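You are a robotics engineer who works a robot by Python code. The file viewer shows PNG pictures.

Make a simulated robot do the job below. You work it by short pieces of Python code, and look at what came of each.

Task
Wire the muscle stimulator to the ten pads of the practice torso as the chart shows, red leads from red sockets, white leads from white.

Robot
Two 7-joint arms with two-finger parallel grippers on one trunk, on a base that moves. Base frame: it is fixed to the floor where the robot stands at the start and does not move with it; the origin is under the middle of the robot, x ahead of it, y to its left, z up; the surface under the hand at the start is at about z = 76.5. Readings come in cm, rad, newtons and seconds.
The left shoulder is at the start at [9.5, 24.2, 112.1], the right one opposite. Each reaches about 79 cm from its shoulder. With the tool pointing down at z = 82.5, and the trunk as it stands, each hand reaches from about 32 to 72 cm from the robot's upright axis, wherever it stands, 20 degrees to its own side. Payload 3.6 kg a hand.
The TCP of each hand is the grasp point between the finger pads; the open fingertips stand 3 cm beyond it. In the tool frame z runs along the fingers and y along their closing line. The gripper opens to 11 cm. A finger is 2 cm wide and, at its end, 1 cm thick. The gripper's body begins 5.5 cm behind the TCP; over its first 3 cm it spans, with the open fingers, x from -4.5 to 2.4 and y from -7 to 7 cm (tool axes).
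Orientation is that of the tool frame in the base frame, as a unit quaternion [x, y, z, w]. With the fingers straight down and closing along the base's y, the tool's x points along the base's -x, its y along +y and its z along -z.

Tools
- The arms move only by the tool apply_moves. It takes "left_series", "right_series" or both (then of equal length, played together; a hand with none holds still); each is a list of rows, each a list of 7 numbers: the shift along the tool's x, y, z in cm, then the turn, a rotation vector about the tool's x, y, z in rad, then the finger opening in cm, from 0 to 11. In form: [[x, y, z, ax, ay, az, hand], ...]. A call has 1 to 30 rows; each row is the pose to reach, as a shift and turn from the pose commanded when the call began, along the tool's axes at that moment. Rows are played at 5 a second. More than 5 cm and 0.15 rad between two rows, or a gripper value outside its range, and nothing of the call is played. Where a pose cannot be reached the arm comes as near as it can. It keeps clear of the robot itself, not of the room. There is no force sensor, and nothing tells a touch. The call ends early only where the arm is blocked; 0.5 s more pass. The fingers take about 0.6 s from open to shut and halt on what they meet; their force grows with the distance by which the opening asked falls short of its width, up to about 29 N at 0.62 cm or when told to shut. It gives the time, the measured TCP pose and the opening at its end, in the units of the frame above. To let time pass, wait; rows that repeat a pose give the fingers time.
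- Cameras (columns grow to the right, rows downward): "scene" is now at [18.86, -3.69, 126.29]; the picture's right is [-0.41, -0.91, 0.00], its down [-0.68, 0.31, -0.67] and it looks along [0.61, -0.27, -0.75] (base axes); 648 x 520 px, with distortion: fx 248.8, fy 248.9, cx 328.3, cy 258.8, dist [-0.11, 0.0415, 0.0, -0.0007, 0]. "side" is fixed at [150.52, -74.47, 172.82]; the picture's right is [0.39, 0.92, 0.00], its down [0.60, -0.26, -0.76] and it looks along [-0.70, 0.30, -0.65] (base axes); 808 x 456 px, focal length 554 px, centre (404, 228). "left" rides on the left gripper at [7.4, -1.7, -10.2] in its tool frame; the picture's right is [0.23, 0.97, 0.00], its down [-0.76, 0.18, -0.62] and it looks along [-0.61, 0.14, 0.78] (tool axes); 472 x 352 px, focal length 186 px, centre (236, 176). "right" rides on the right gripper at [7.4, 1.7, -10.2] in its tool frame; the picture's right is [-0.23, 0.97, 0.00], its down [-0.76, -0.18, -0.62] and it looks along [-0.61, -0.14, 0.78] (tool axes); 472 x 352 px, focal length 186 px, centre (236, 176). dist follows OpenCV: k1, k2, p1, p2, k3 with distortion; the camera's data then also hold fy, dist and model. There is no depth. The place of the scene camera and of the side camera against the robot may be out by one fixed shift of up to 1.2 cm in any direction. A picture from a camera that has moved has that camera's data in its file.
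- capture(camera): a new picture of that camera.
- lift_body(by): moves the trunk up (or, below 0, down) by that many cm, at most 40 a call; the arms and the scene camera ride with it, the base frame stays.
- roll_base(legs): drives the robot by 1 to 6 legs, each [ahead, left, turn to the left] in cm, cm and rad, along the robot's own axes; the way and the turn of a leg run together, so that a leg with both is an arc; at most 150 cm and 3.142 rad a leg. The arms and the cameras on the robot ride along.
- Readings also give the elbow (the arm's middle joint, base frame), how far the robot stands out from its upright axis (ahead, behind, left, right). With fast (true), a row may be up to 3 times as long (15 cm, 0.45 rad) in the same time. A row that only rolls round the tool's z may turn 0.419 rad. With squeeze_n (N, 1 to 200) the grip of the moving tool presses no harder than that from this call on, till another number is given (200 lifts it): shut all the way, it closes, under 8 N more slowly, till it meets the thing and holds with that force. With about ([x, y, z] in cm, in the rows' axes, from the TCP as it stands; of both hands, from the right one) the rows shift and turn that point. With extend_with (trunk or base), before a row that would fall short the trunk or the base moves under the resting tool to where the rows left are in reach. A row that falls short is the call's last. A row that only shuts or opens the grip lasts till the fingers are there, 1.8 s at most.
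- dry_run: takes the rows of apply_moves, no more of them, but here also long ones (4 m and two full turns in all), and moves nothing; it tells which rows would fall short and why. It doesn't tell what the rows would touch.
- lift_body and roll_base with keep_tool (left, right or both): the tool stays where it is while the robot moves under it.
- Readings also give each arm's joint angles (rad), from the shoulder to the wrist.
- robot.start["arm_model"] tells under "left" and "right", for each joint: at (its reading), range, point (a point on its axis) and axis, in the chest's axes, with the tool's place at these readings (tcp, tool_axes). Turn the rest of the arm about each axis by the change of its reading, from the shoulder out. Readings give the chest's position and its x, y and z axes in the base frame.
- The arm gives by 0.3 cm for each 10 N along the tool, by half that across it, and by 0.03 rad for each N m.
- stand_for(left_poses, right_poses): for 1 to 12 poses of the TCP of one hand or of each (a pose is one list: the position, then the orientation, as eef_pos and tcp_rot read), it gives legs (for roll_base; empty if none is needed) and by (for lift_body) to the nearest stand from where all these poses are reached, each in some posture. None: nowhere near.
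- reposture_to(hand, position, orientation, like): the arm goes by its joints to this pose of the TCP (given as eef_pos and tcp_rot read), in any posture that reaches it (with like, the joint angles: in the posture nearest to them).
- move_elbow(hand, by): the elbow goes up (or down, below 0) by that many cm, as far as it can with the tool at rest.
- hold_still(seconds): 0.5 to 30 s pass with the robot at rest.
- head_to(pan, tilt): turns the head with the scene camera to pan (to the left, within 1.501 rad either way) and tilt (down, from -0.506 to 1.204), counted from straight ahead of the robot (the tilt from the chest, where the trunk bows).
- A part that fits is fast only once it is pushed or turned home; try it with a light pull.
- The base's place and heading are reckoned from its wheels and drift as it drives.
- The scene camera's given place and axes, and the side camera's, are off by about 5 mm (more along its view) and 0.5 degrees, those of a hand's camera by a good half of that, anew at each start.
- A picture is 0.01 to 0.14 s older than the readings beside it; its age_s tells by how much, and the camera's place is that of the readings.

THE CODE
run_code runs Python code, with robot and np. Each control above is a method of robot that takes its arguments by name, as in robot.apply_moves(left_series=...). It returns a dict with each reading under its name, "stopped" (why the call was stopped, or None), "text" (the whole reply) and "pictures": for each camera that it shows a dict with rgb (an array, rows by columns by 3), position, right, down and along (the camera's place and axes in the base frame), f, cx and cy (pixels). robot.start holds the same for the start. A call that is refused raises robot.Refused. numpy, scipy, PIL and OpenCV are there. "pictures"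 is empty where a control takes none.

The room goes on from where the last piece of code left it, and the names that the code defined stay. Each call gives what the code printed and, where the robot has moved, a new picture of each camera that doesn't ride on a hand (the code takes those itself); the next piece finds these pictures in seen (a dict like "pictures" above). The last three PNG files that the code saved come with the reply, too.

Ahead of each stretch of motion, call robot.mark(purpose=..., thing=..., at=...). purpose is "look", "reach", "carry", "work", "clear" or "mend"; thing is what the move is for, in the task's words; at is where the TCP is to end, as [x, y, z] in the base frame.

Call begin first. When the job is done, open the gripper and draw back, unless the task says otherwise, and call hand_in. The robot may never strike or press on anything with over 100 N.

Request:
begin()

```text
The code runs in /workdir/runs/start0.
time: 0.0
left_eef_pos: [43.96, 7.64, 113.14]
left_tcp_rot: [0.0, 1.0, 0.0, 0.0]
left_width: 11.0
left_joint angles: [2.389, 0.429, -1.67, 1.737, 2.806, -2.007, 1.965]
left_elbow: [33.98, 34.37, 128.72]
right_eef_pos: [42.82, -37.55, 109.74]
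right_tcp_rot: [0.0, 1.0, 0.0, 0.0]
right_width: 11.0
right_joint angles: [2.246, 1.248, -1.571, 1.906, 2.861, -2.512, 1.703]
right_elbow: [20.82, -52.92, 117.94]
trunk travel left (down, up): [-23.8, 52.5]
robot x, y, heading: [-0.05, 0.29, 0.0]
stands out: [49.6, 27.2, 40.6, 59.4]
chest position: [7.61, -0.07, 112.47]
chest axes: [[0.9778, 0.0, -0.2095], [0.0, 1.0, 0.0001], [0.2095, -0.0001, 0.9778]]
head pan, tilt: [-0.426, 0.843]
at 0 s; pictures: scene, side
```

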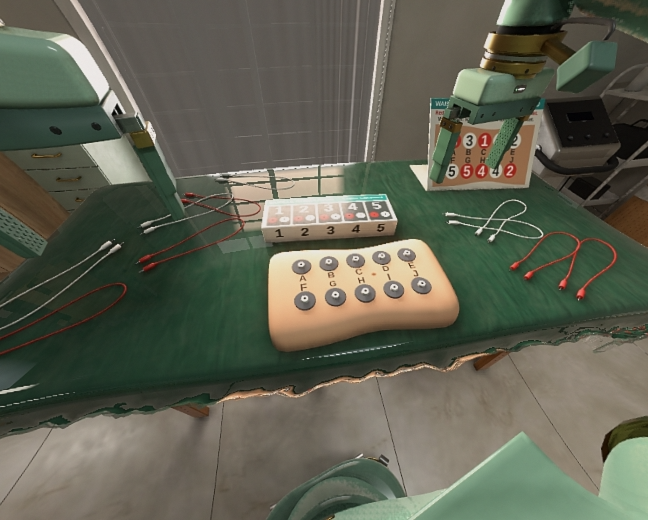

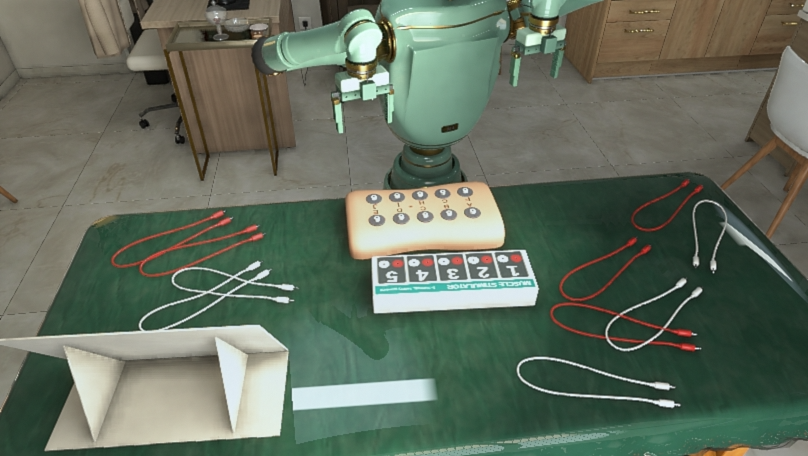

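```python
import numpy as np, cv2, json
from PIL import Image
print(robot.start.keys())
for k,v in robot.start.items():
    if k not in ('pictures','text'): print(k, v)
print(robot.start['text'])
P0=robot.start['pictures']
for c,p in P0.items():
    print(c,{k:(v if k!='rgb' else v.shape) for k,v in p.items()})
def save(img,name,scale=1,crop=None):
    if crop is not None:
        x0,y0,x1,y1=crop; img=img[y0:y1,x0:x1]
    im=Image.fromarray(img)
    if scale!=1: im=im.resize((int(im.width*scale),int(im.height*scale)),Image.BICUBIC)
    im.save(name)
rl=robot.capture(camera='left'); rr=robot.capture(camera='right')
print(rl['text'])
save(rl['pictures']['left']['rgb'],'l.png',2)
save(rr['pictures']['right']['rgb'],'r.png',2)
save(P0['scene']['rgb'],'s.png',4,(230,80,630,360))
```

```text
dict_keys(['stopped', 'text', 'time', 'left_eef_pos', 'left_tcp_rot', 'left_width', 'left_joint angles', 'left_elbow', 'right_eef_pos', 'right_tcp_rot', 'right_width', 'right_joint angles', 'right_elbow', 'trunk travel left (down, up)', 'robot x, y, heading', 'stands out', 'chest position', 'chest axes', 'head pan, tilt', 'pictures', 'arm_model'])
stopped None
time 0.0
left_eef_pos [43.96, 7.64, 113.14]
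left_tcp_rot [0.0, 1.0, 0.0, 0.0]
left_width 11.0
left_joint angles [2.389, 0.429, -1.67, 1.737, 2.806, -2.007, 1.965]
left_elbow [33.98, 34.37, 128.72]
right_eef_pos [42.82, -37.55, 109.74]
right_tcp_rot [0.0, 1.0, 0.0, 0.0]
right_width 11.0
right_joint angles [2.246, 1.248, -1.571, 1.906, 2.861, -2.512, 1.703]
right_elbow [20.82, -52.92, 117.94]
trunk travel left (down, up) [-23.8, 52.5]
robot x, y, heading [-0.05, 0.29, 0.0]
stands out [49.6, 27.2, 40.6, 59.4]
chest position [7.61, -0.07, 112.47]
chest axes [[0.9778, 0.0, -0.2095], [0.0, 1.0, 0.0001], [0.2095, -0.0001, 0.9778]]
head pan, tilt [-0.426, 0.843]
arm_model {'left': {'at': [2.38936, 0.42848, -1.66993, 1.73678, 2.80631, -2.00765, 1.96576], 'range': [[-1.15192, 2.96706], [-0.40143, 2.56563], [-2.56563, 2.56563], [0.03491, 2.51327], [-2.86234, 2.86234], [-2.86234, 2.86234], [-3.00197, 3.00197]], 'point': [[1.93, 17.38, 0.01], [1.93, 24.19, 0.01], [7.75, 28.08, 6.23], [22.35, 34.51, 21.43], [26.58, 26.41, 24.57], [31.42, 7.59, 26.95], [32.57, 7.59, 21.58]], 'axis': [[0.0, -1.0, 0.0001], [-0.7305, 0.0001, 0.6829], [-0.6212, -0.4156, -0.6644], [0.6989, 0.0898, -0.7096], [-0.2471, 0.9613, -0.1216], [-0.8863, 0.3332, 0.3216], [-0.2095, 0.0001, 0.9778]], 'slides': [False, False, False, False, False, False, False], 'tcp': [35.4, 7.58, 8.38], 'tool_axes': [[-0.9778, 0.0, -0.2095], [0.0, 1.0, -0.0001], [0.2095, -0.0001, -0.9778]]}, 'right': {'at': [2.24537, 1.24861, -1.57027, 1.90555, 2.8599, -2.51101, 1.70396], 'range': [[-1.15192, 2.96706], [-0.40143, 2.56563], [-2.56563, 2.56563], [0.03491, 2.51327], [-2.86234, 2.86234], [-2.86234, 2.86234], [-3.00197, 3.00197]], 'point': [[1.93, -17.35, 0.02], [1.93, -24.16, 0.02], [4.24, -33.03, 1.87], [11.8, -52.83, 7.93], [18.88, -49.51, 13.61], [30.98, -37.54, 23.31], [32.13, -37.55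, 17.93]], 'axis': [[0.0, -1.0, 0.0001], [0.6251, -0.0001, -0.7806], [0.2471, -0.9485, 0.198], [-0.6255, 0.0, 0.7803], [0.6178, 0.6108, 0.4953], [0.944, 0.1149, -0.3093], [0.2096, -0.0011, -0.9778]], 'slides': [False, False, False, False, False, False, False], 'tcp': [34.96, -37.57, 4.73], 'tool_axes': [[-0.9778, -0.0006, -0.2096], [-0.0004, 1.0, -0.0012], [0.2096, -0.0011, -0.9778]]}}
time: 0.0
left_eef_pos: [43.96, 7.64, 113.14]
left_tcp_rot: [0.0, 1.0, 0.0, 0.0]
left_width: 11.0
left_joint angles: [2.389, 0.429, -1.67, 1.737, 2.806, -2.007, 1.965]
left_elbow: [33.98, 34.37, 128.72]
right_eef_pos: [42.82, -37.55, 109.74]
right_tcp_rot: [0.0, 1.0, 0.0, 0.0]
right_width: 11.0
right_joint angles: [2.246, 1.248, -1.571, 1.906, 2.861, -2.512, 1.703]
right_elbow: [20.82, -52.92, 117.94]
trunk travel left (down, up): [-23.8, 52.5]
robot x, y, heading: [-0.05, 0.29, 0.0]
stands out: [49.6, 27.2, 40.6, 59.4]
chest position: [7.61, -0.07, 112.47]
chest axes: [[0.9778, 0.0, -0.2095], [0.0, 1.0, 0.0001], [0.2095, -0.0001, 0.9778]]
head pan, tilt: [-0.426, 0.843]
scene {'position': array([ 18.86,  -3.69, 126.29]), 'right': array([-4.124e-01, -9.110e-01,  1.000e-04]), 'down': array([-0.6804,  0.3079, -0.665 ]), 'along': array([ 0.6058, -0.2743, -0.7468]), 'f': 248.8, 'cx': 328.3, 'cy': 258.8, 'fy': 248.9, 'dist': array([-0.11  ,  0.0415,  0.    , -0.0007,  0.    ]), 'model': 'radial', 'age_s': 0.03, 'rgb': (520, 648, 3)}
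right {'position': array([ 35.49, -35.81, 119.93]), 'right': array([ 0.2282,  0.9736, -0.0018]), 'down': array([ 0.761 , -0.1772,  0.6241]), 'along': array([ 0.6072, -0.1438, -0.7814]), 'f': 185.6, 'cx': 236.0, 'cy': 176.0, 'age_s': 0.052, 'rgb': (352, 472, 3)}
left {'position': array([ 36.61,   5.83, 123.43]), 'right': array([-2.270e-01,  9.738e-01,  7.000e-04]), 'down': array([0.762 , 0.1772, 0.6228]), 'along': array([ 0.6064,  0.142 , -0.7824]), 'f': 185.6, 'cx': 236.0, 'cy': 176.0, 'age_s': 0.056, 'rgb': (352, 472, 3)}
side {'position': array([150.52, -74.47, 172.82]), 'right': array([0.3943, 0.919 , 0.    ]), 'down': array([ 0.5962, -0.2558, -0.761 ]), 'along': array([-0.6993,  0.3   , -0.6488]), 'f': 554.4, 'cx': 404.0, 'cy': 228.0, 'age_s': 0.028, 'rgb': (456, 808, 3)}
taken
at 0 s; pictures: l.png, r.png, s.png
```

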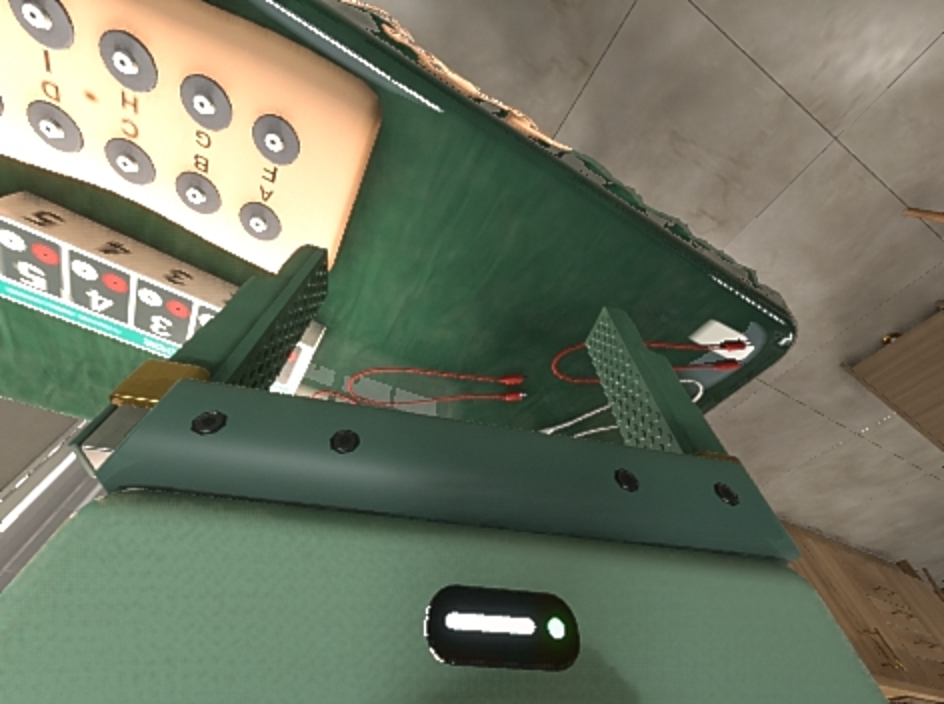

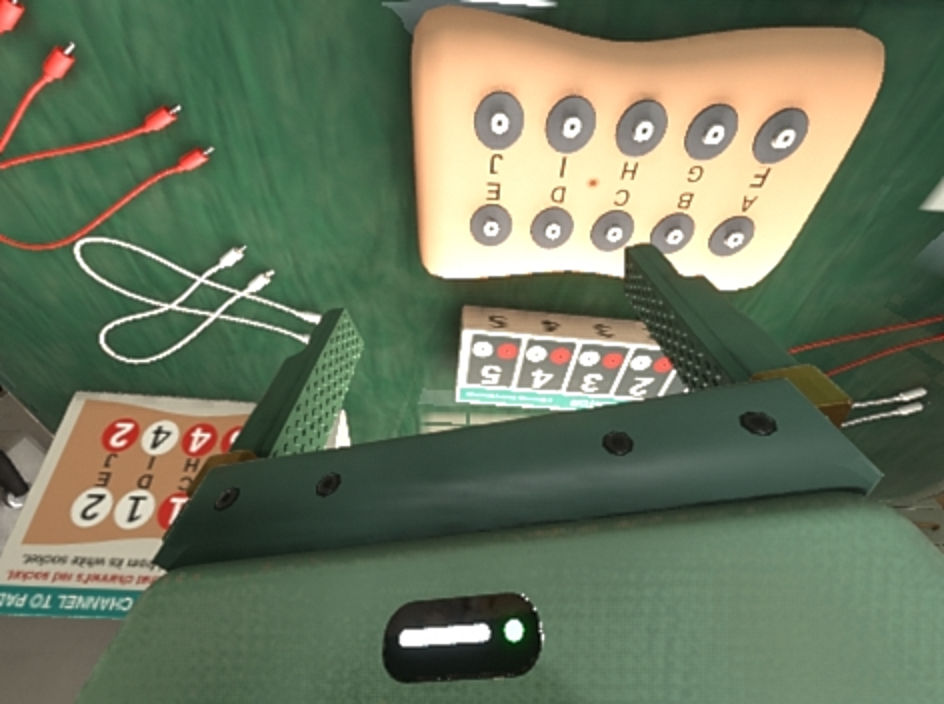

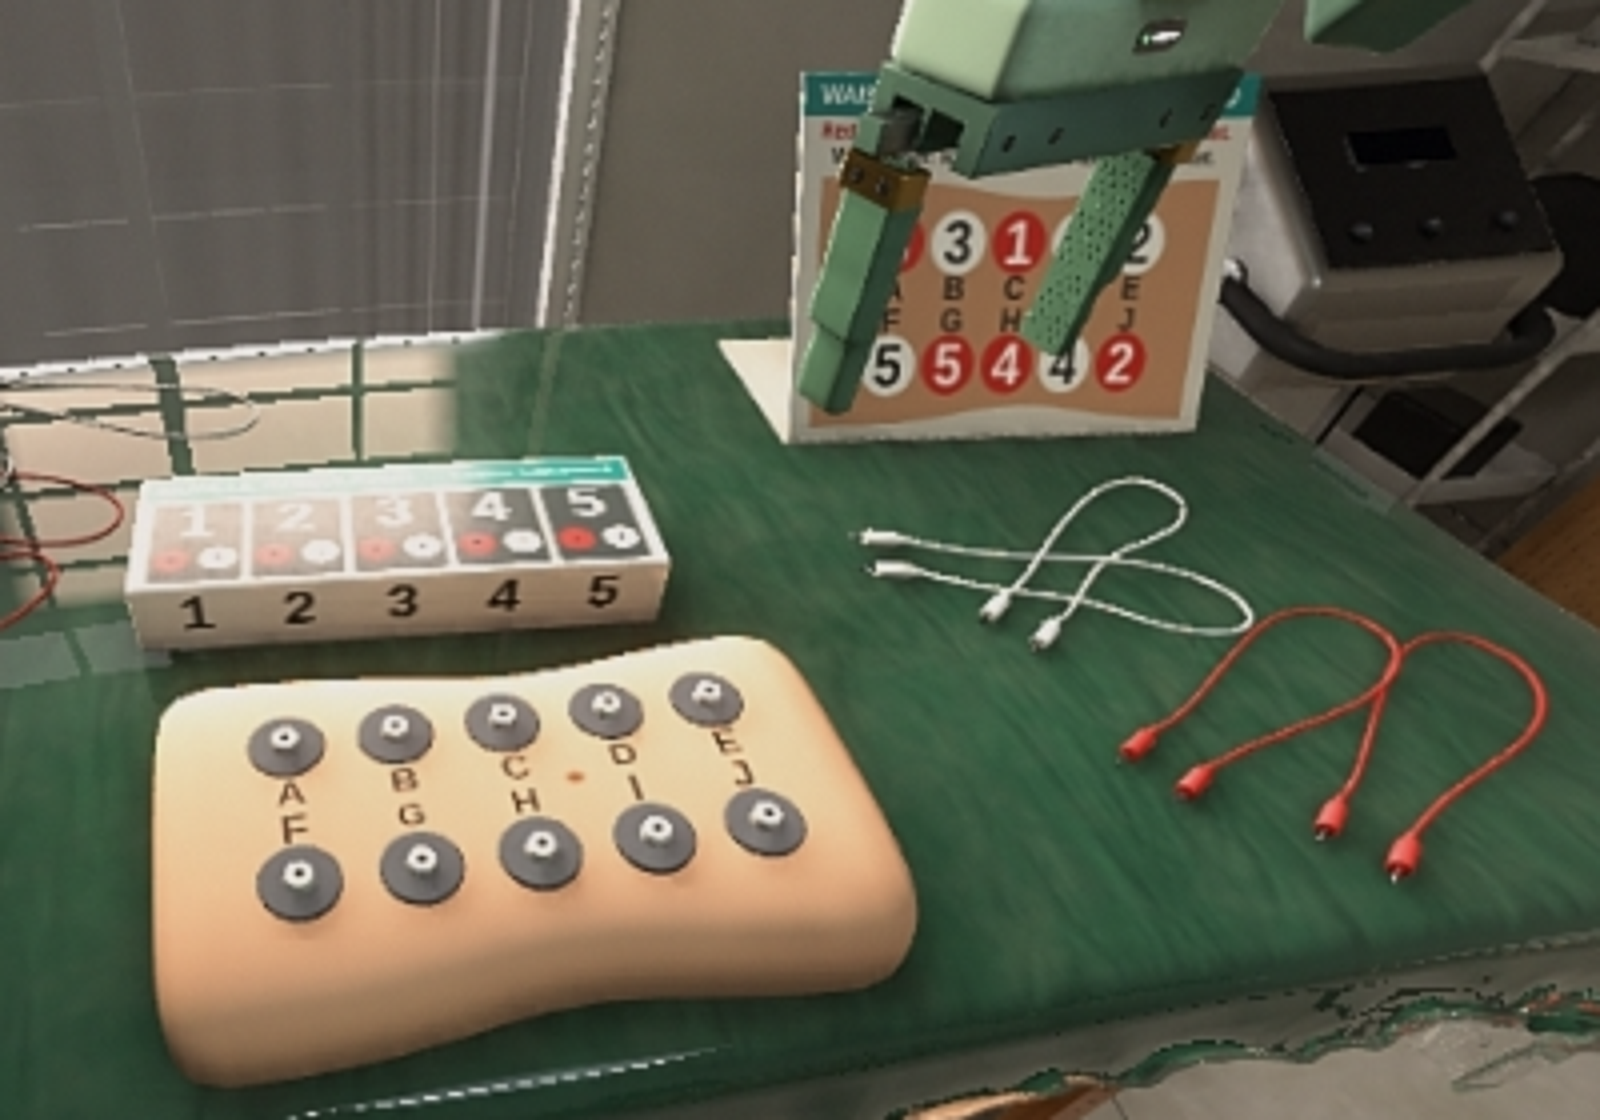

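```python
from scipy.spatial.transform import Rotation as Rot
def ray(p,u,v):
    if 'dist' in p and p.get('dist') is not None:
        K=np.array([[p['f'],0,p['cx']],[0,p.get('fy',p['f']),p['cy']],[0,0,1]])
        xy=cv2.undistortPointsIter(np.array([[[u,v]]],float),K,np.array(p['dist'],float),None,None,(cv2.TERM_CRITERIA_COUNT|cv2.TERM_CRITERIA_EPS,100,1e-9))[0,0]
    else:
        xy=np.array([(u-p['cx'])/p['f'],(v-p['cy'])/p['f']])
    d=xy[0]*np.array(p['right'])+xy[1]*np.array(p['down'])+np.array(p['along'])
    return np.array(p['position'],float),d/np.linalg.norm(d)
def onz(p,u,v,z):
    o,d=ray(p,u,v); return o+d*(z-o[2])/d[2]
def proj(p,X):
    X=np.atleast_2d(np.array(X,float))-np.array(p['position'])
    x=X@np.array(p['right']);y=X@np.array(p['down']);z=X@np.array(p['along'])
    x=x/z;y=y/z
    if 'dist' in p and p.get('dist') is not None:
        k1,k2,p1,p2,k3=p['dist']; r2=x*x+y*y
        s=1+k1*r2+k2*r2*r2+k3*r2**3
        x,y=x*s+2*p1*x*y+p2*(r2+2*x*x), y*s+p1*(r2+2*y*y)+2*p2*x*y
    return np.squeeze(np.stack([p['cx']+p['f']*x,p['cy']+p.get('fy',p['f'])*y],1))
def tri(obs):
    A=np.zeros((3,3));b=np.zeros(3);rs=[]
    for p,u,v in obs:
        o,d=ray(p,u,v);M=np.eye(3)-np.outer(d,d);A+=M;b+=M@o;rs.append((o,M))
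    X=np.linalg.solve(A,b)
    return X,[round(float(np.linalg.norm(M@(X-o))),2) for o,M in rs]
def zoom(img,name,crop,scale,grid=10,pts=None,gamma=1.0):
    x0,y0,x1,y1=[int(round(c)) for c in crop]
    H,W=img.shape[:2]
    x0=max(0,x0);y0=max(0,y0);x1=min(W,x1);y1=min(H,y1)
    sub=img[y0:y1,x0:x1]
    if gamma!=1: sub=(255*(sub/255.)**gamma).astype(np.uint8)
    im=cv2.resize(sub,None,fx=scale,fy=scale,interpolation=cv2.INTER_CUBIC)
    im=np.ascontiguousarray(im)
    # pixel index u (centre) maps to (u-x0+0.5)*scale
    if grid:
        for x in range((x0//grid+1)*grid,x1,grid):
            X=int((x-x0+0.5)*scale); cv2.line(im,(X,0),(X,8),(255,255,0),1); cv2.putText(im,str(x),(X-12,20),cv2.FONT_HERSHEY_SIMPLEX,0.38,(255,255,0),1)
        for y in range((y0//grid+1)*grid,y1,grid):
            Y=int((y-y0+0.5)*scale); cv2.line(im,(0,Y),(8,Y),(255,255,0),1); cv2.putText(im,str(y),(10,Y+4),cv2.FONT_HERSHEY_SIMPLEX,0.38,(255,255,0),1)
    if pts is not None:
        for q in np.atleast_2d(pts):
            X=int(round((q[0]-x0+0.5)*scale));Y=int(round((q[1]-y0+0.5)*scale))
            cv2.drawMarker(im,(X,Y),(0,255,255),cv2.MARKER_CROSS,9,1)
    if name: Image.fromarray(im).save(name)
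    return im
np.set_printoptions(precision=2,suppress=True,linewidth=150)
zoom(P0['side']['rgb'],'a.png',(340,170,560,320),6)
zoom(P0['side']['rgb'],'b.png',(500,165,760,420),4,20)
zoom(P0['side']['rgb'],'c.png',(100,195,320,340),6)
```

```text
at 0 s; pictures: a.png, b.png, c.png
```

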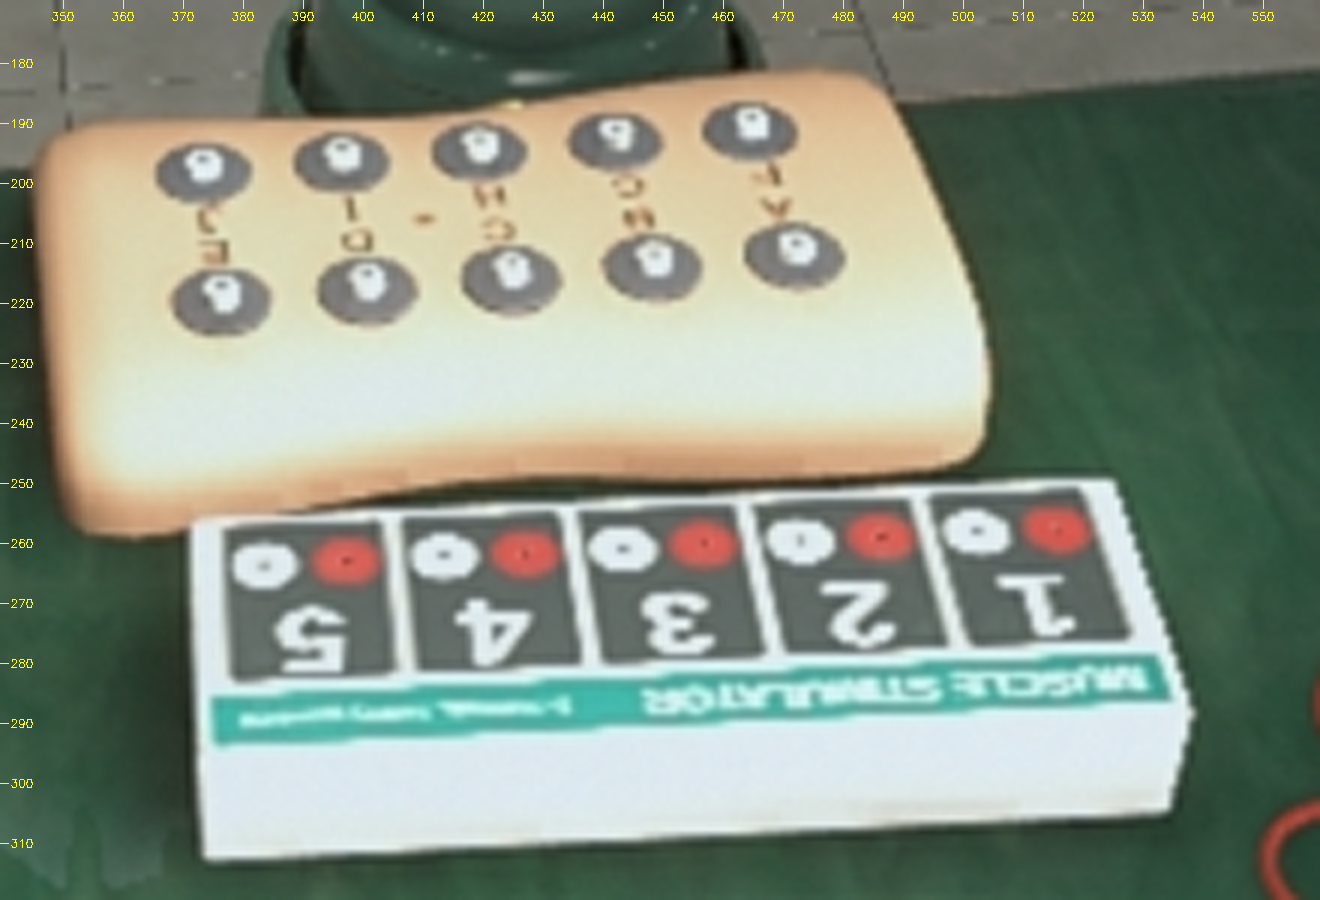

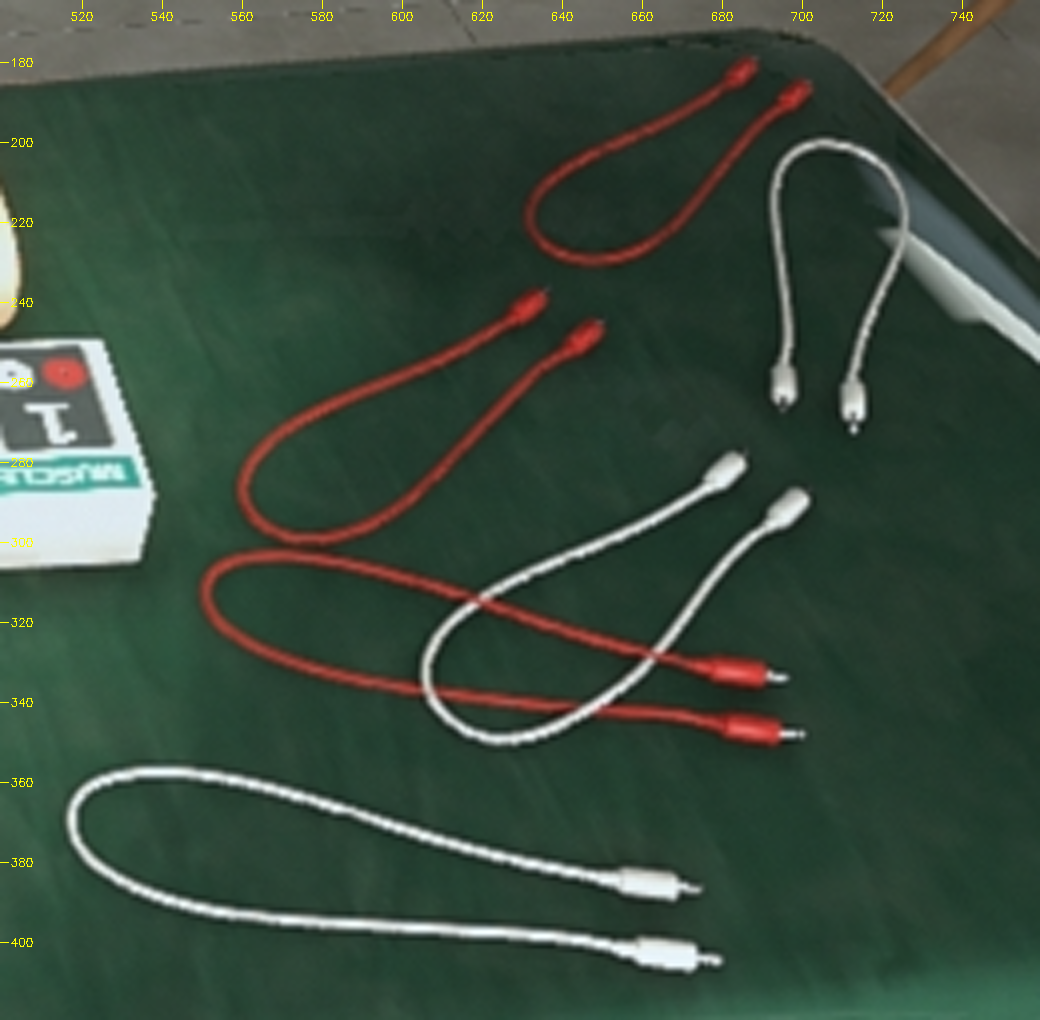

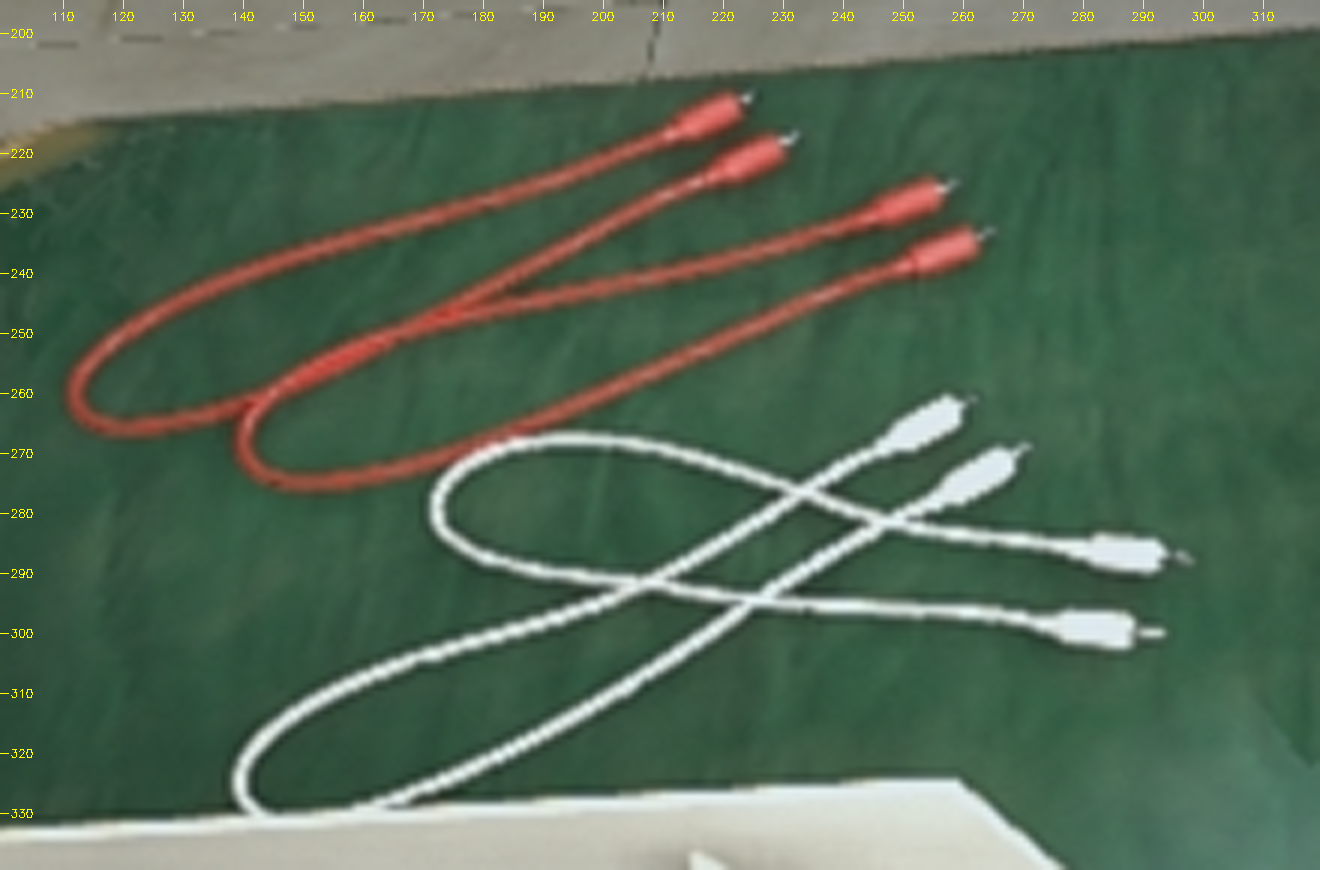

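```python
S=P0['scene'];D=P0['side'];R0=rr['pictures']['right'];L0=rl['pictures']['left']
zoom(S['rgb'],'a.png',(255,185,445,320),7)
zoom(R0['rgb'],'b.png',(220,30,420,210),7)
zoom(S['rgb'],'c.png',(0,160,290,370),5,20)
```

```text
at 0 s; pictures: a.png, b.png, c.png
```

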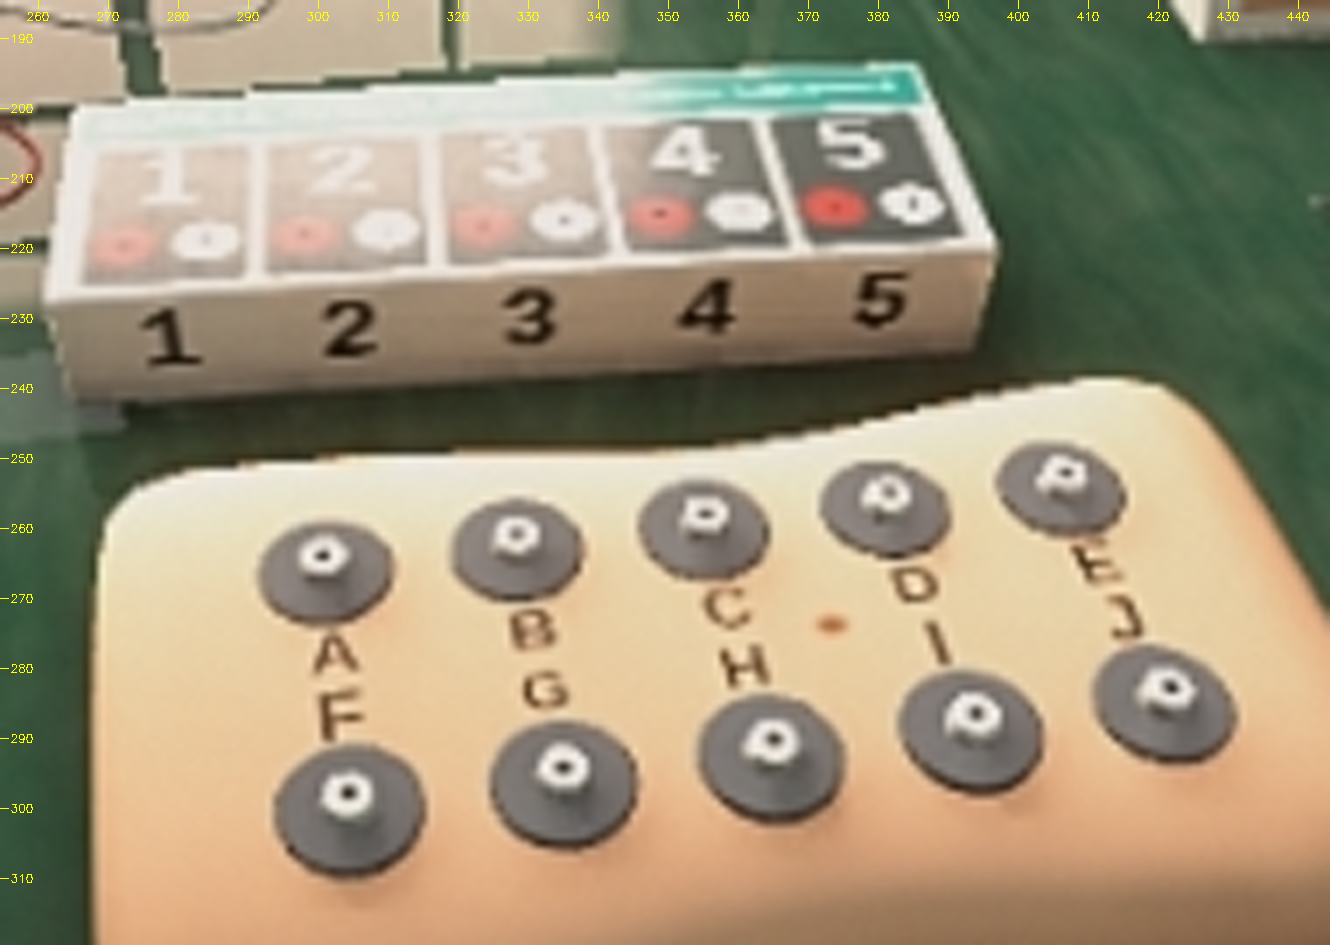

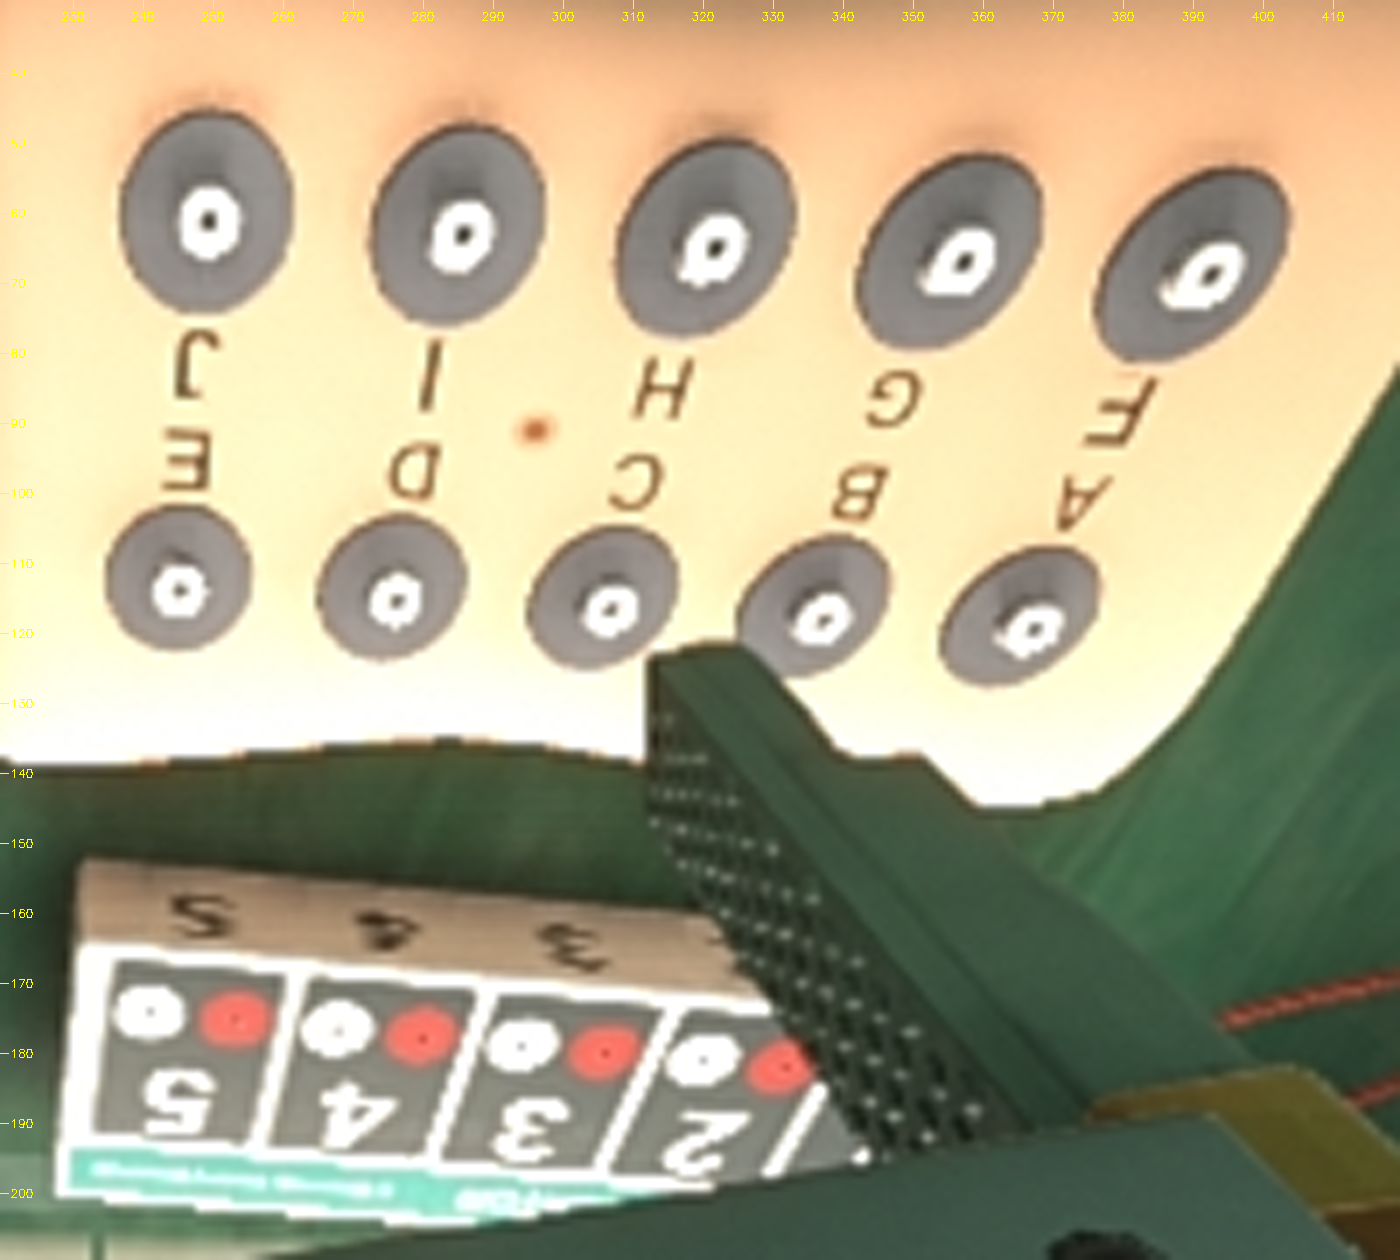

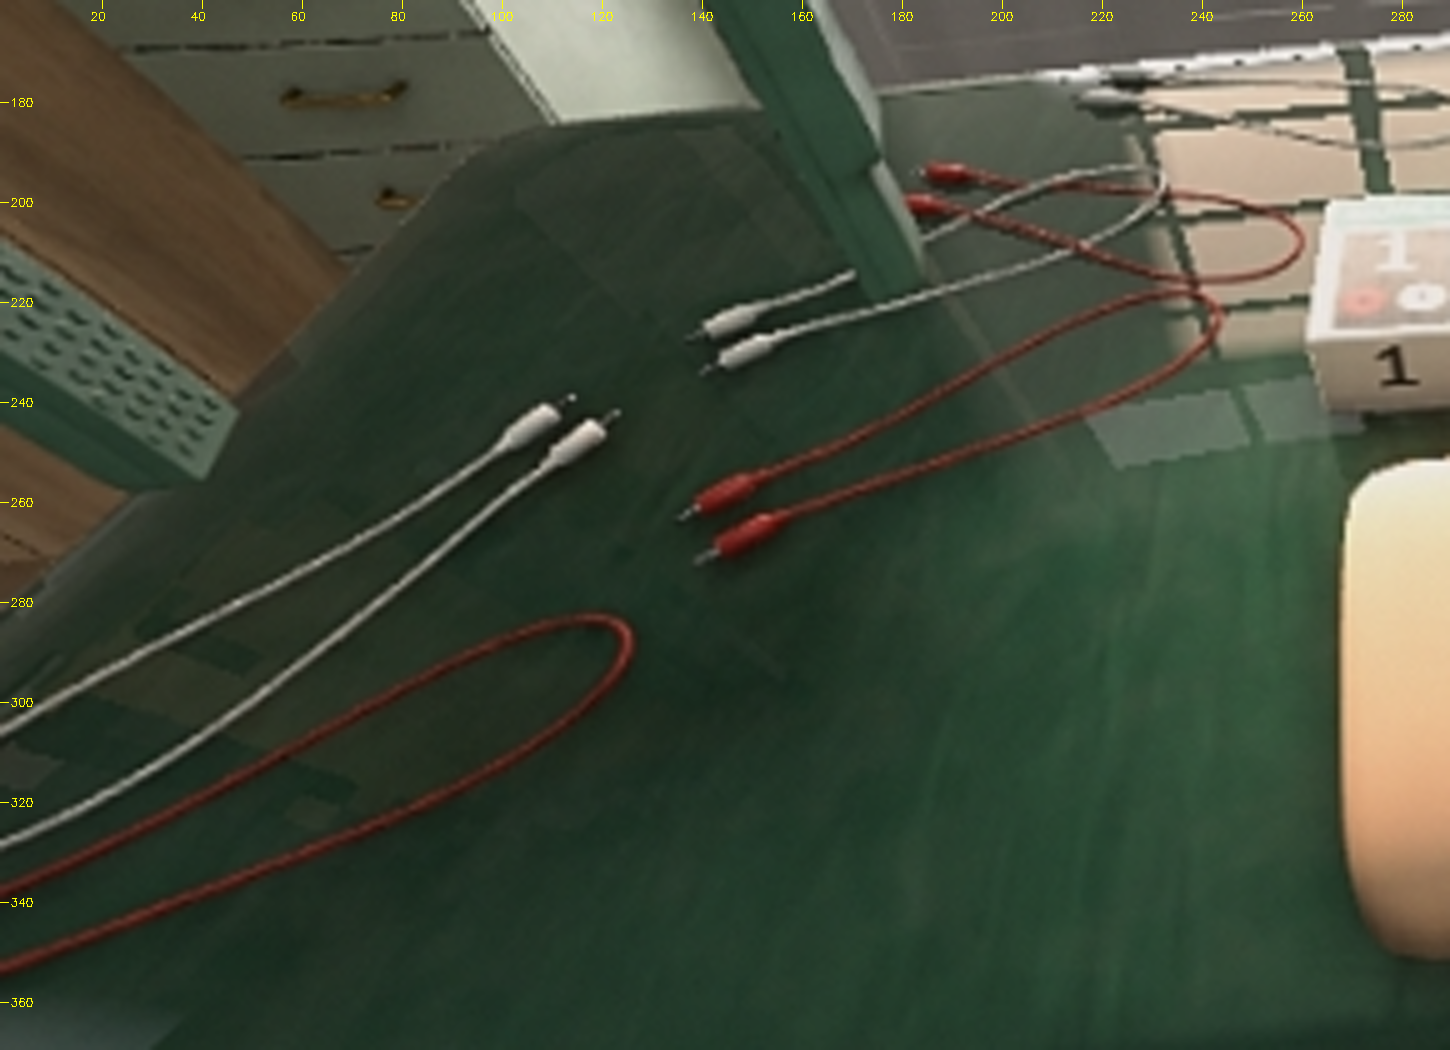

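```python
def z2p(X,Y,x0,y0,s): return (X/s+x0-0.5, Y/s+y0-0.5)
sc={k:z2p(*v,255,185,7) for k,v in dict(A=(323,555),B=(517,534),C=(706,514),D=(887,493),E=(1066,472),F=(348,793),G=(564,767),H=(774,740),I=(977,714),J=(1171,688),
 r1=(124,246),w1=(206,241),r2=(304,235),w2=(386,231),r3=(484,225),w3=(564,220),r4=(660,213),w4=(740,211),r5=(835,207),w5=(913,203)).items()}
rc={k:z2p(*v,220,30,7) for k,v in dict(J=(209,221),I=(464,234),H=(716,248),G=(965,262),F=(1211,275),E=(180,590),D=(397,600),C=(611,609),B=(824,620),A=(1035,629),
 w5=(150,1011),r5=(235,1019),w4=(338,1030),r4=(423,1038),w3=(521,1046),r3=(605,1053),w2=(703,1060),r2=(786,1067)).items()}
dc={k:z2p(*v,340,170,6) for k,v in dict(J=(203,160),I=(342,150),H=(481,141),G=(617,130),F=(752,119),E=(221,287),D=(368,276),C=(513,264),B=(656,254),A=(797,243),
 w5=(264,566),r5=(347,561),w4=(444,555),r4=(525,554),w3=(623,548),r3=(704,543),w2=(801,540),r2=(881,537),w1=(977,531),r1=(1056,529)).items()}
H0={}
for k in sc:
    obs=[(S,*sc[k]),(D,*dc[k])]
    X2,e2=tri(obs)
    if k in rc: 
        X3,e3=tri(obs+[(R0,*rc[k])]); X4,e4=tri([obs[0],(R0,*rc[k])])
    else: X3,e3,X4=X2,e2,X2
    H0[k]=X3
    print(k,X2,e2,X3,e3,X4)
# plugs in side image (barrel back, barrel front, pin tip)
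def sp(X,Y,x0,y0,s,z=77.2): return onz(D,*z2p(X,Y,x0,y0,s),z)
B=(500,165,4);C=(100,195,6)
pl={'RL1a':((728,81),(756,63),B),'RL1b':((781,103),(809,86),B),'RL2a':((513,316),(545,297),B),'RL2b':((569,348),(601,328),B),
'WL1a':((784,366),(783,402),B),'WL1b':((853,381),(853,419),B),'WL2a':((709,482),(742,460),B),'WL2b':((771,520),(805,497),B),
'RL3a':((712,669),(766,676),B),'RL3b':((724,726),(780,733),B),'WL3a':((620,880),(678,887),B),'WL3b':((637,951),(697,958),B),
'RR1a':((678,130),(738,103),C),'RR1b':((722,173),(782,147),C),'RR2a':((874,213),(941,190),C),'RR2b':((911,262),(975,240),C),
'WR1a':((893,441),(958,407),C),'WR1b':((947,493),(1011,459),C),'WR2a':((1089,550),(1163,555),C),'WR2b':((1057,626),(1134,631),C)}
PL0={}
for k,(a,b,c) in pl.items():
    A_=sp(*a,*c);B_=sp(*b,*c);d=B_-A_
    PL0[k]=((A_+B_)/2,np.degrees(np.arctan2(d[1],d[0])))
    print(k,(A_+B_)/2,'len',round(np.linalg.norm(d),2),'dir',round(PL0[k][1]))
print(tri([(D,*z2p(583,338,*B)),(S,*z2p(723,494,0,160,5))]))
print(tri([(D,*z2p(529,306,*B)),(S,*z2p(745,535,0,160,5))]))
print(tri([(D,*z2p(853,400,*B)),(S,*z2p(531,427,0,160,5))]))
```

```text
A [ 54.61 -13.54  83.37] [0.51, 0.51] [ 54.98 -13.62  83.59] [0.56, 0.63, 0.48] [ 55.61 -13.17  82.9 ]
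B [ 52.92 -19.58  83.36] [0.42, 0.42] [ 53.29 -19.61  83.61] [0.49, 0.57, 0.52] [ 53.77 -19.29  83.06]
C [ 51.17 -25.61  83.38] [0.36, 0.36] [ 51.55 -25.58  83.64] [0.45, 0.54, 0.56] [ 51.93 -25.35  83.19]
D [ 49.51 -31.65  83.37] [0.35, 0.35] [ 49.89 -31.54  83.64] [0.43, 0.59, 0.63] [ 50.19 -31.33  83.3 ]
E [ 47.79 -37.75  83.42] [0.29, 0.29] [ 48.19 -37.56  83.67] [0.4, 0.59, 0.72] [ 48.35 -37.31  83.54]
F [ 45.82 -11.06  83.3 ] [0.5, 0.5] [ 46.31 -11.16  83.51] [0.62, 0.66, 0.62] [ 46.87 -10.64  82.68]
G [ 44.15 -17.12  83.24] [0.41, 0.41] [ 44.63 -17.15  83.49] [0.55, 0.62, 0.66] [ 45.05 -16.79  82.85]
H [ 42.47 -23.19  83.22] [0.32, 0.32] [ 42.95 -23.14  83.49] [0.49, 0.57, 0.69] [ 43.24 -22.88  83.02]
I [ 40.71 -29.25  83.26] [0.28, 0.28] [ 41.21 -29.14  83.53] [0.5, 0.58, 0.77] [ 41.45 -28.92  83.14]
J [ 38.98 -35.29  83.29] [0.23, 0.23] [ 39.51 -35.12  83.53] [0.51, 0.57, 0.84] [ 39.71 -34.93  83.2 ]
r1 [ 73.55 -12.11  82.5 ] [0.59, 0.59] [ 73.55 -12.11  82.5 ] [0.59, 0.59] [ 73.55 -12.11  82.5 ]
w1 [ 72.48 -15.12  82.54] [0.55, 0.55] [ 72.48 -15.12  82.54] [0.55, 0.55] [ 72.48 -15.12  82.54]
r2 [ 71.29 -18.78  82.5 ] [0.53, 0.53] [ 71.52 -18.8   82.74] [0.52, 0.65, 0.39] [ 72.29 -18.45  82.21]
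w2 [ 70.22 -21.8   82.49] [0.49, 0.49] [ 70.46 -21.83  82.73] [0.5, 0.6, 0.39] [ 71.2  -21.53  82.19]
r3 [ 68.94 -25.45  82.54] [0.46, 0.46] [ 69.19 -25.44  82.8 ] [0.47, 0.6, 0.43] [ 69.82 -25.19  82.33]
w3 [ 67.96 -28.5   82.53] [0.46, 0.46] [ 68.19 -28.47  82.77] [0.45, 0.61, 0.43] [ 68.77 -28.24  82.34]
r4 [ 66.8  -32.2   82.54] [0.45, 0.45] [ 66.99 -32.08  82.79] [0.37, 0.65, 0.49] [ 67.31 -31.8   82.61]
w4 [ 65.62 -35.18  82.55] [0.42, 0.42] [ 65.85 -35.06  82.81] [0.37, 0.62, 0.51] [ 66.17 -34.82  82.6 ]
r5 [ 64.38 -38.83  82.51] [0.35, 0.35] [ 64.6  -38.68  82.73] [0.31, 0.58, 0.52] [ 64.74 -38.41  82.69]
w5 [ 63.36 -41.92  82.49] [0.34, 0.34] [ 63.57 -41.7   82.7 ] [0.26, 0.61, 0.59] [ 63.53 -41.33  82.86]
RL1a [61.09 53.85 77.2 ] len 3.7 dir 104
RL1b [64.74 55.3  77.2 ] len 3.54 dir 103
RL2a [75.49 21.83 77.2 ] len 3.22 dir 102
RL2b [79.29 23.05 77.2 ] len 3.26 dir 102
WL1a [87.47 31.45 77.2 ] len 3.5 dir -46
WL1b [90.25 34.3  77.2 ] len 3.64 dir -46
WL2a [91.81 22.57 77.2 ] len 3.22 dir 101
WL2b [95.59 23.67 77.2 ] len 3.28 dir 101
RL3a [103.76  11.96  77.2 ] len 2.8 dir 57
RL3b [106.97   9.74  77.2 ] len 2.83 dir 57
WL3a [112.18  -2.09  77.2 ] len 2.78 dir 58
WL3b [115.63  -4.15  77.2 ] len 2.8 dir 59
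RR1a [ 21.84 -74.87  77.2 ] len 2.97 dir 108
RR1b [ 25.79 -73.54  77.2 ] len 2.9 dir 106
RR2a [ 31.43 -67.7   77.2 ] len 3.07 dir 98
RR2b [ 35.36 -66.94  77.2 ] len 2.88 dir 97
WR1a [ 45.83 -69.85  77.2 ] len 3.01 dir 108
WR1b [ 49.68 -68.47  77.2 ] len 2.93 dir 108
WR2a [ 56.19 -64.07  77.2 ] len 2.97 dir 62
WR2b [ 59.67 -66.14  77.2 ] len 3.02 dir 62
(array([79.07, 23.96, 77.32]), [0.82, 0.82])
(array([75.33, 22.73, 77.33]), [0.73, 0.73])
(array([90.05, 35.36, 77.29]), [0.78, 0.78])
at 0 s; pictures: none, as the robot has not moved
```

```python
import time
TH=np.radians(-15.8); EU=np.array([np.cos(TH),np.sin(TH),0]); EV=np.array([-np.sin(TH),np.cos(TH),0])
def uv(X): return np.array([X@EU,X@EV,X[2]])
for n,(u,v) in dict(nearR=(105,215),nearL=(695,173),near_mid=(320,199),near_mid2=(520,185),leftedge=(790,262),far1=(500,440),far2=(800,418),right=(20,370)).items():
    X=onz(D,u,v,76.5);print(n,X,uv(X))
for k in PL0: print(k,uv(PL0[k][0]),round(PL0[k][1]+15.8))
for k in H0: print(k,uv(H0[k]))
for n,(u,v) in dict(chartFL=(287,350),chartBL=(281,435),chartBR=(46,449)).items():
    X=onz(D,u,v,76.5);print(n,X,uv(X))
for n,(u,v) in dict(chartFL=(427,190),chartFR=(529,188)).items():
    X=onz(S,u,v,76.5);print(n,X,uv(X))
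def plen(pts,c):
    Q=np.array([sp(*p,*c,76.8) for p in pts]);return np.linalg.norm(np.diff(Q,axis=0),axis=1).sum()
print('WL3',plen([(620,880),(500,858),(350,812),(230,779),(160,771),(100,783),(72,820),(95,868),(170,907),(300,923),(450,929),(560,937),(637,951)],B))
print('RL2',plen([(513,316),(440,360),(330,407),(265,450),(243,490),(265,528),(310,540),(370,525),(440,467),(520,385),(569,348)],B))
print('RL1',plen([(728,81),(670,120),(590,158),(545,187),(529,218),(550,250),(595,262),(650,247),(700,198),(750,130),(781,103)],B))
print('RR1',plen([(678,130),(550,182),(350,238),(200,290),(110,345),(75,395),(100,425),(170,425),(270,398),(450,312),(600,232),(722,173)],C))
print('WR2',plen([(1089,550),(940,533),(800,490),(680,450),(570,438),(480,460),(436,510),(480,557),(600,578),(800,603),(980,614),(1057,626)],C))
zoom(D['rgb'],'a.png',(230,0,640,220),3.5,20)
zoom(S['rgb'],'b.png',(420,0,648,200),6,20)
```

```text
nearR [   9.17 -103.42   76.5 ] [ 36.98 -97.02  76.5 ]
nearL [57.87 61.24 76.5 ] [39.01 74.68 76.5 ]
near_mid [ 25.54 -46.93  76.5 ] [ 37.35 -38.2   76.5 ]
near_mid2 [42.23  9.17 76.5 ] [38.14 20.32 76.5 ]
leftedge [96.75 53.52 76.5 ] [78.53 77.85 76.5 ]
far1 [109.21 -37.44  76.5 ] [115.28  -6.29  76.5 ]
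far2 [127.93  17.53  76.5 ] [118.32  51.7   76.5 ]
right [  56.94 -120.37   76.5 ] [  87.56 -100.32   76.5 ]
RL1a [44.12 68.45 77.2 ] 120
RL1b [47.24 70.84 77.2 ] 118
RL2a [66.7  41.56 77.2 ] 117
RL2b [70.02 43.77 77.2 ] 118
WL1a [75.61 54.08 77.2 ] -30
WL1b [77.5  57.58 77.2 ] -30
WL2a [82.2  46.71 77.2 ] 117
WL2b [85.54 48.81 77.2 ] 116
RL3a [96.59 39.76 77.2 ] 73
RL3b [100.27  38.5   77.2 ] 73
WL3a [108.51  28.53  77.2 ] 74
WL3b [112.39  27.49  77.2 ] 75
RR1a [ 41.4  -66.09  77.2 ] 124
RR1b [ 44.84 -63.74  77.2 ] 122
RR2a [ 48.67 -56.58  77.2 ] 113
RR2b [ 52.26 -54.79  77.2 ] 113
WR1a [ 63.11 -54.73  77.2 ] 124
WR1b [ 66.45 -52.36  77.2 ] 124
WR2a [ 71.51 -46.35  77.2 ] 77
WR2b [ 75.42 -47.4   77.2 ] 78
A [56.61  1.87 83.59]
B [56.62 -4.36 83.61]
C [ 56.57 -10.58  83.64]
D [ 56.6  -16.77  83.64]
E [ 56.59 -23.02  83.67]
F [47.6   1.87 83.51]
G [47.62 -4.35 83.49]
H [ 47.63 -10.57  83.49]
I [ 47.59 -16.82  83.53]
J [ 47.58 -23.03  83.53]
r1 [74.07  8.37 82.5 ]
w1 [73.86  5.18 82.54]
r2 [73.94  1.38 82.74]
w2 [73.74 -1.82 82.73]
r3 [73.5  -5.64 82.8 ]
w3 [73.37 -8.83 82.77]
r4 [ 73.2  -12.63  82.79]
w4 [ 72.91 -15.8   82.81]
r5 [ 72.69 -19.63  82.73]
w5 [ 72.52 -22.82  82.7 ]
chartFL [ 73.66 -68.6   76.5 ] [ 89.56 -45.95  76.5 ]
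chartBL [ 92.27 -74.41  76.5 ] [109.05 -46.47  76.5 ]
chartBR [  78.06 -114.47   76.5 ] [106.28 -88.89  76.5 ]
chartFL [ 75.13 -69.02  76.5 ] [ 91.08 -45.96  76.5 ]
chartFR [  60.63 -109.17   76.5 ] [ 88.07 -88.54  76.5 ]
WL3 58.65797613147555
RL2 58.35098637254458
RL1 58.39482593938933
RR1 58.555530959112446
WR2 57.327570737132326
at 0 s; pictures: a.png, b.png
```

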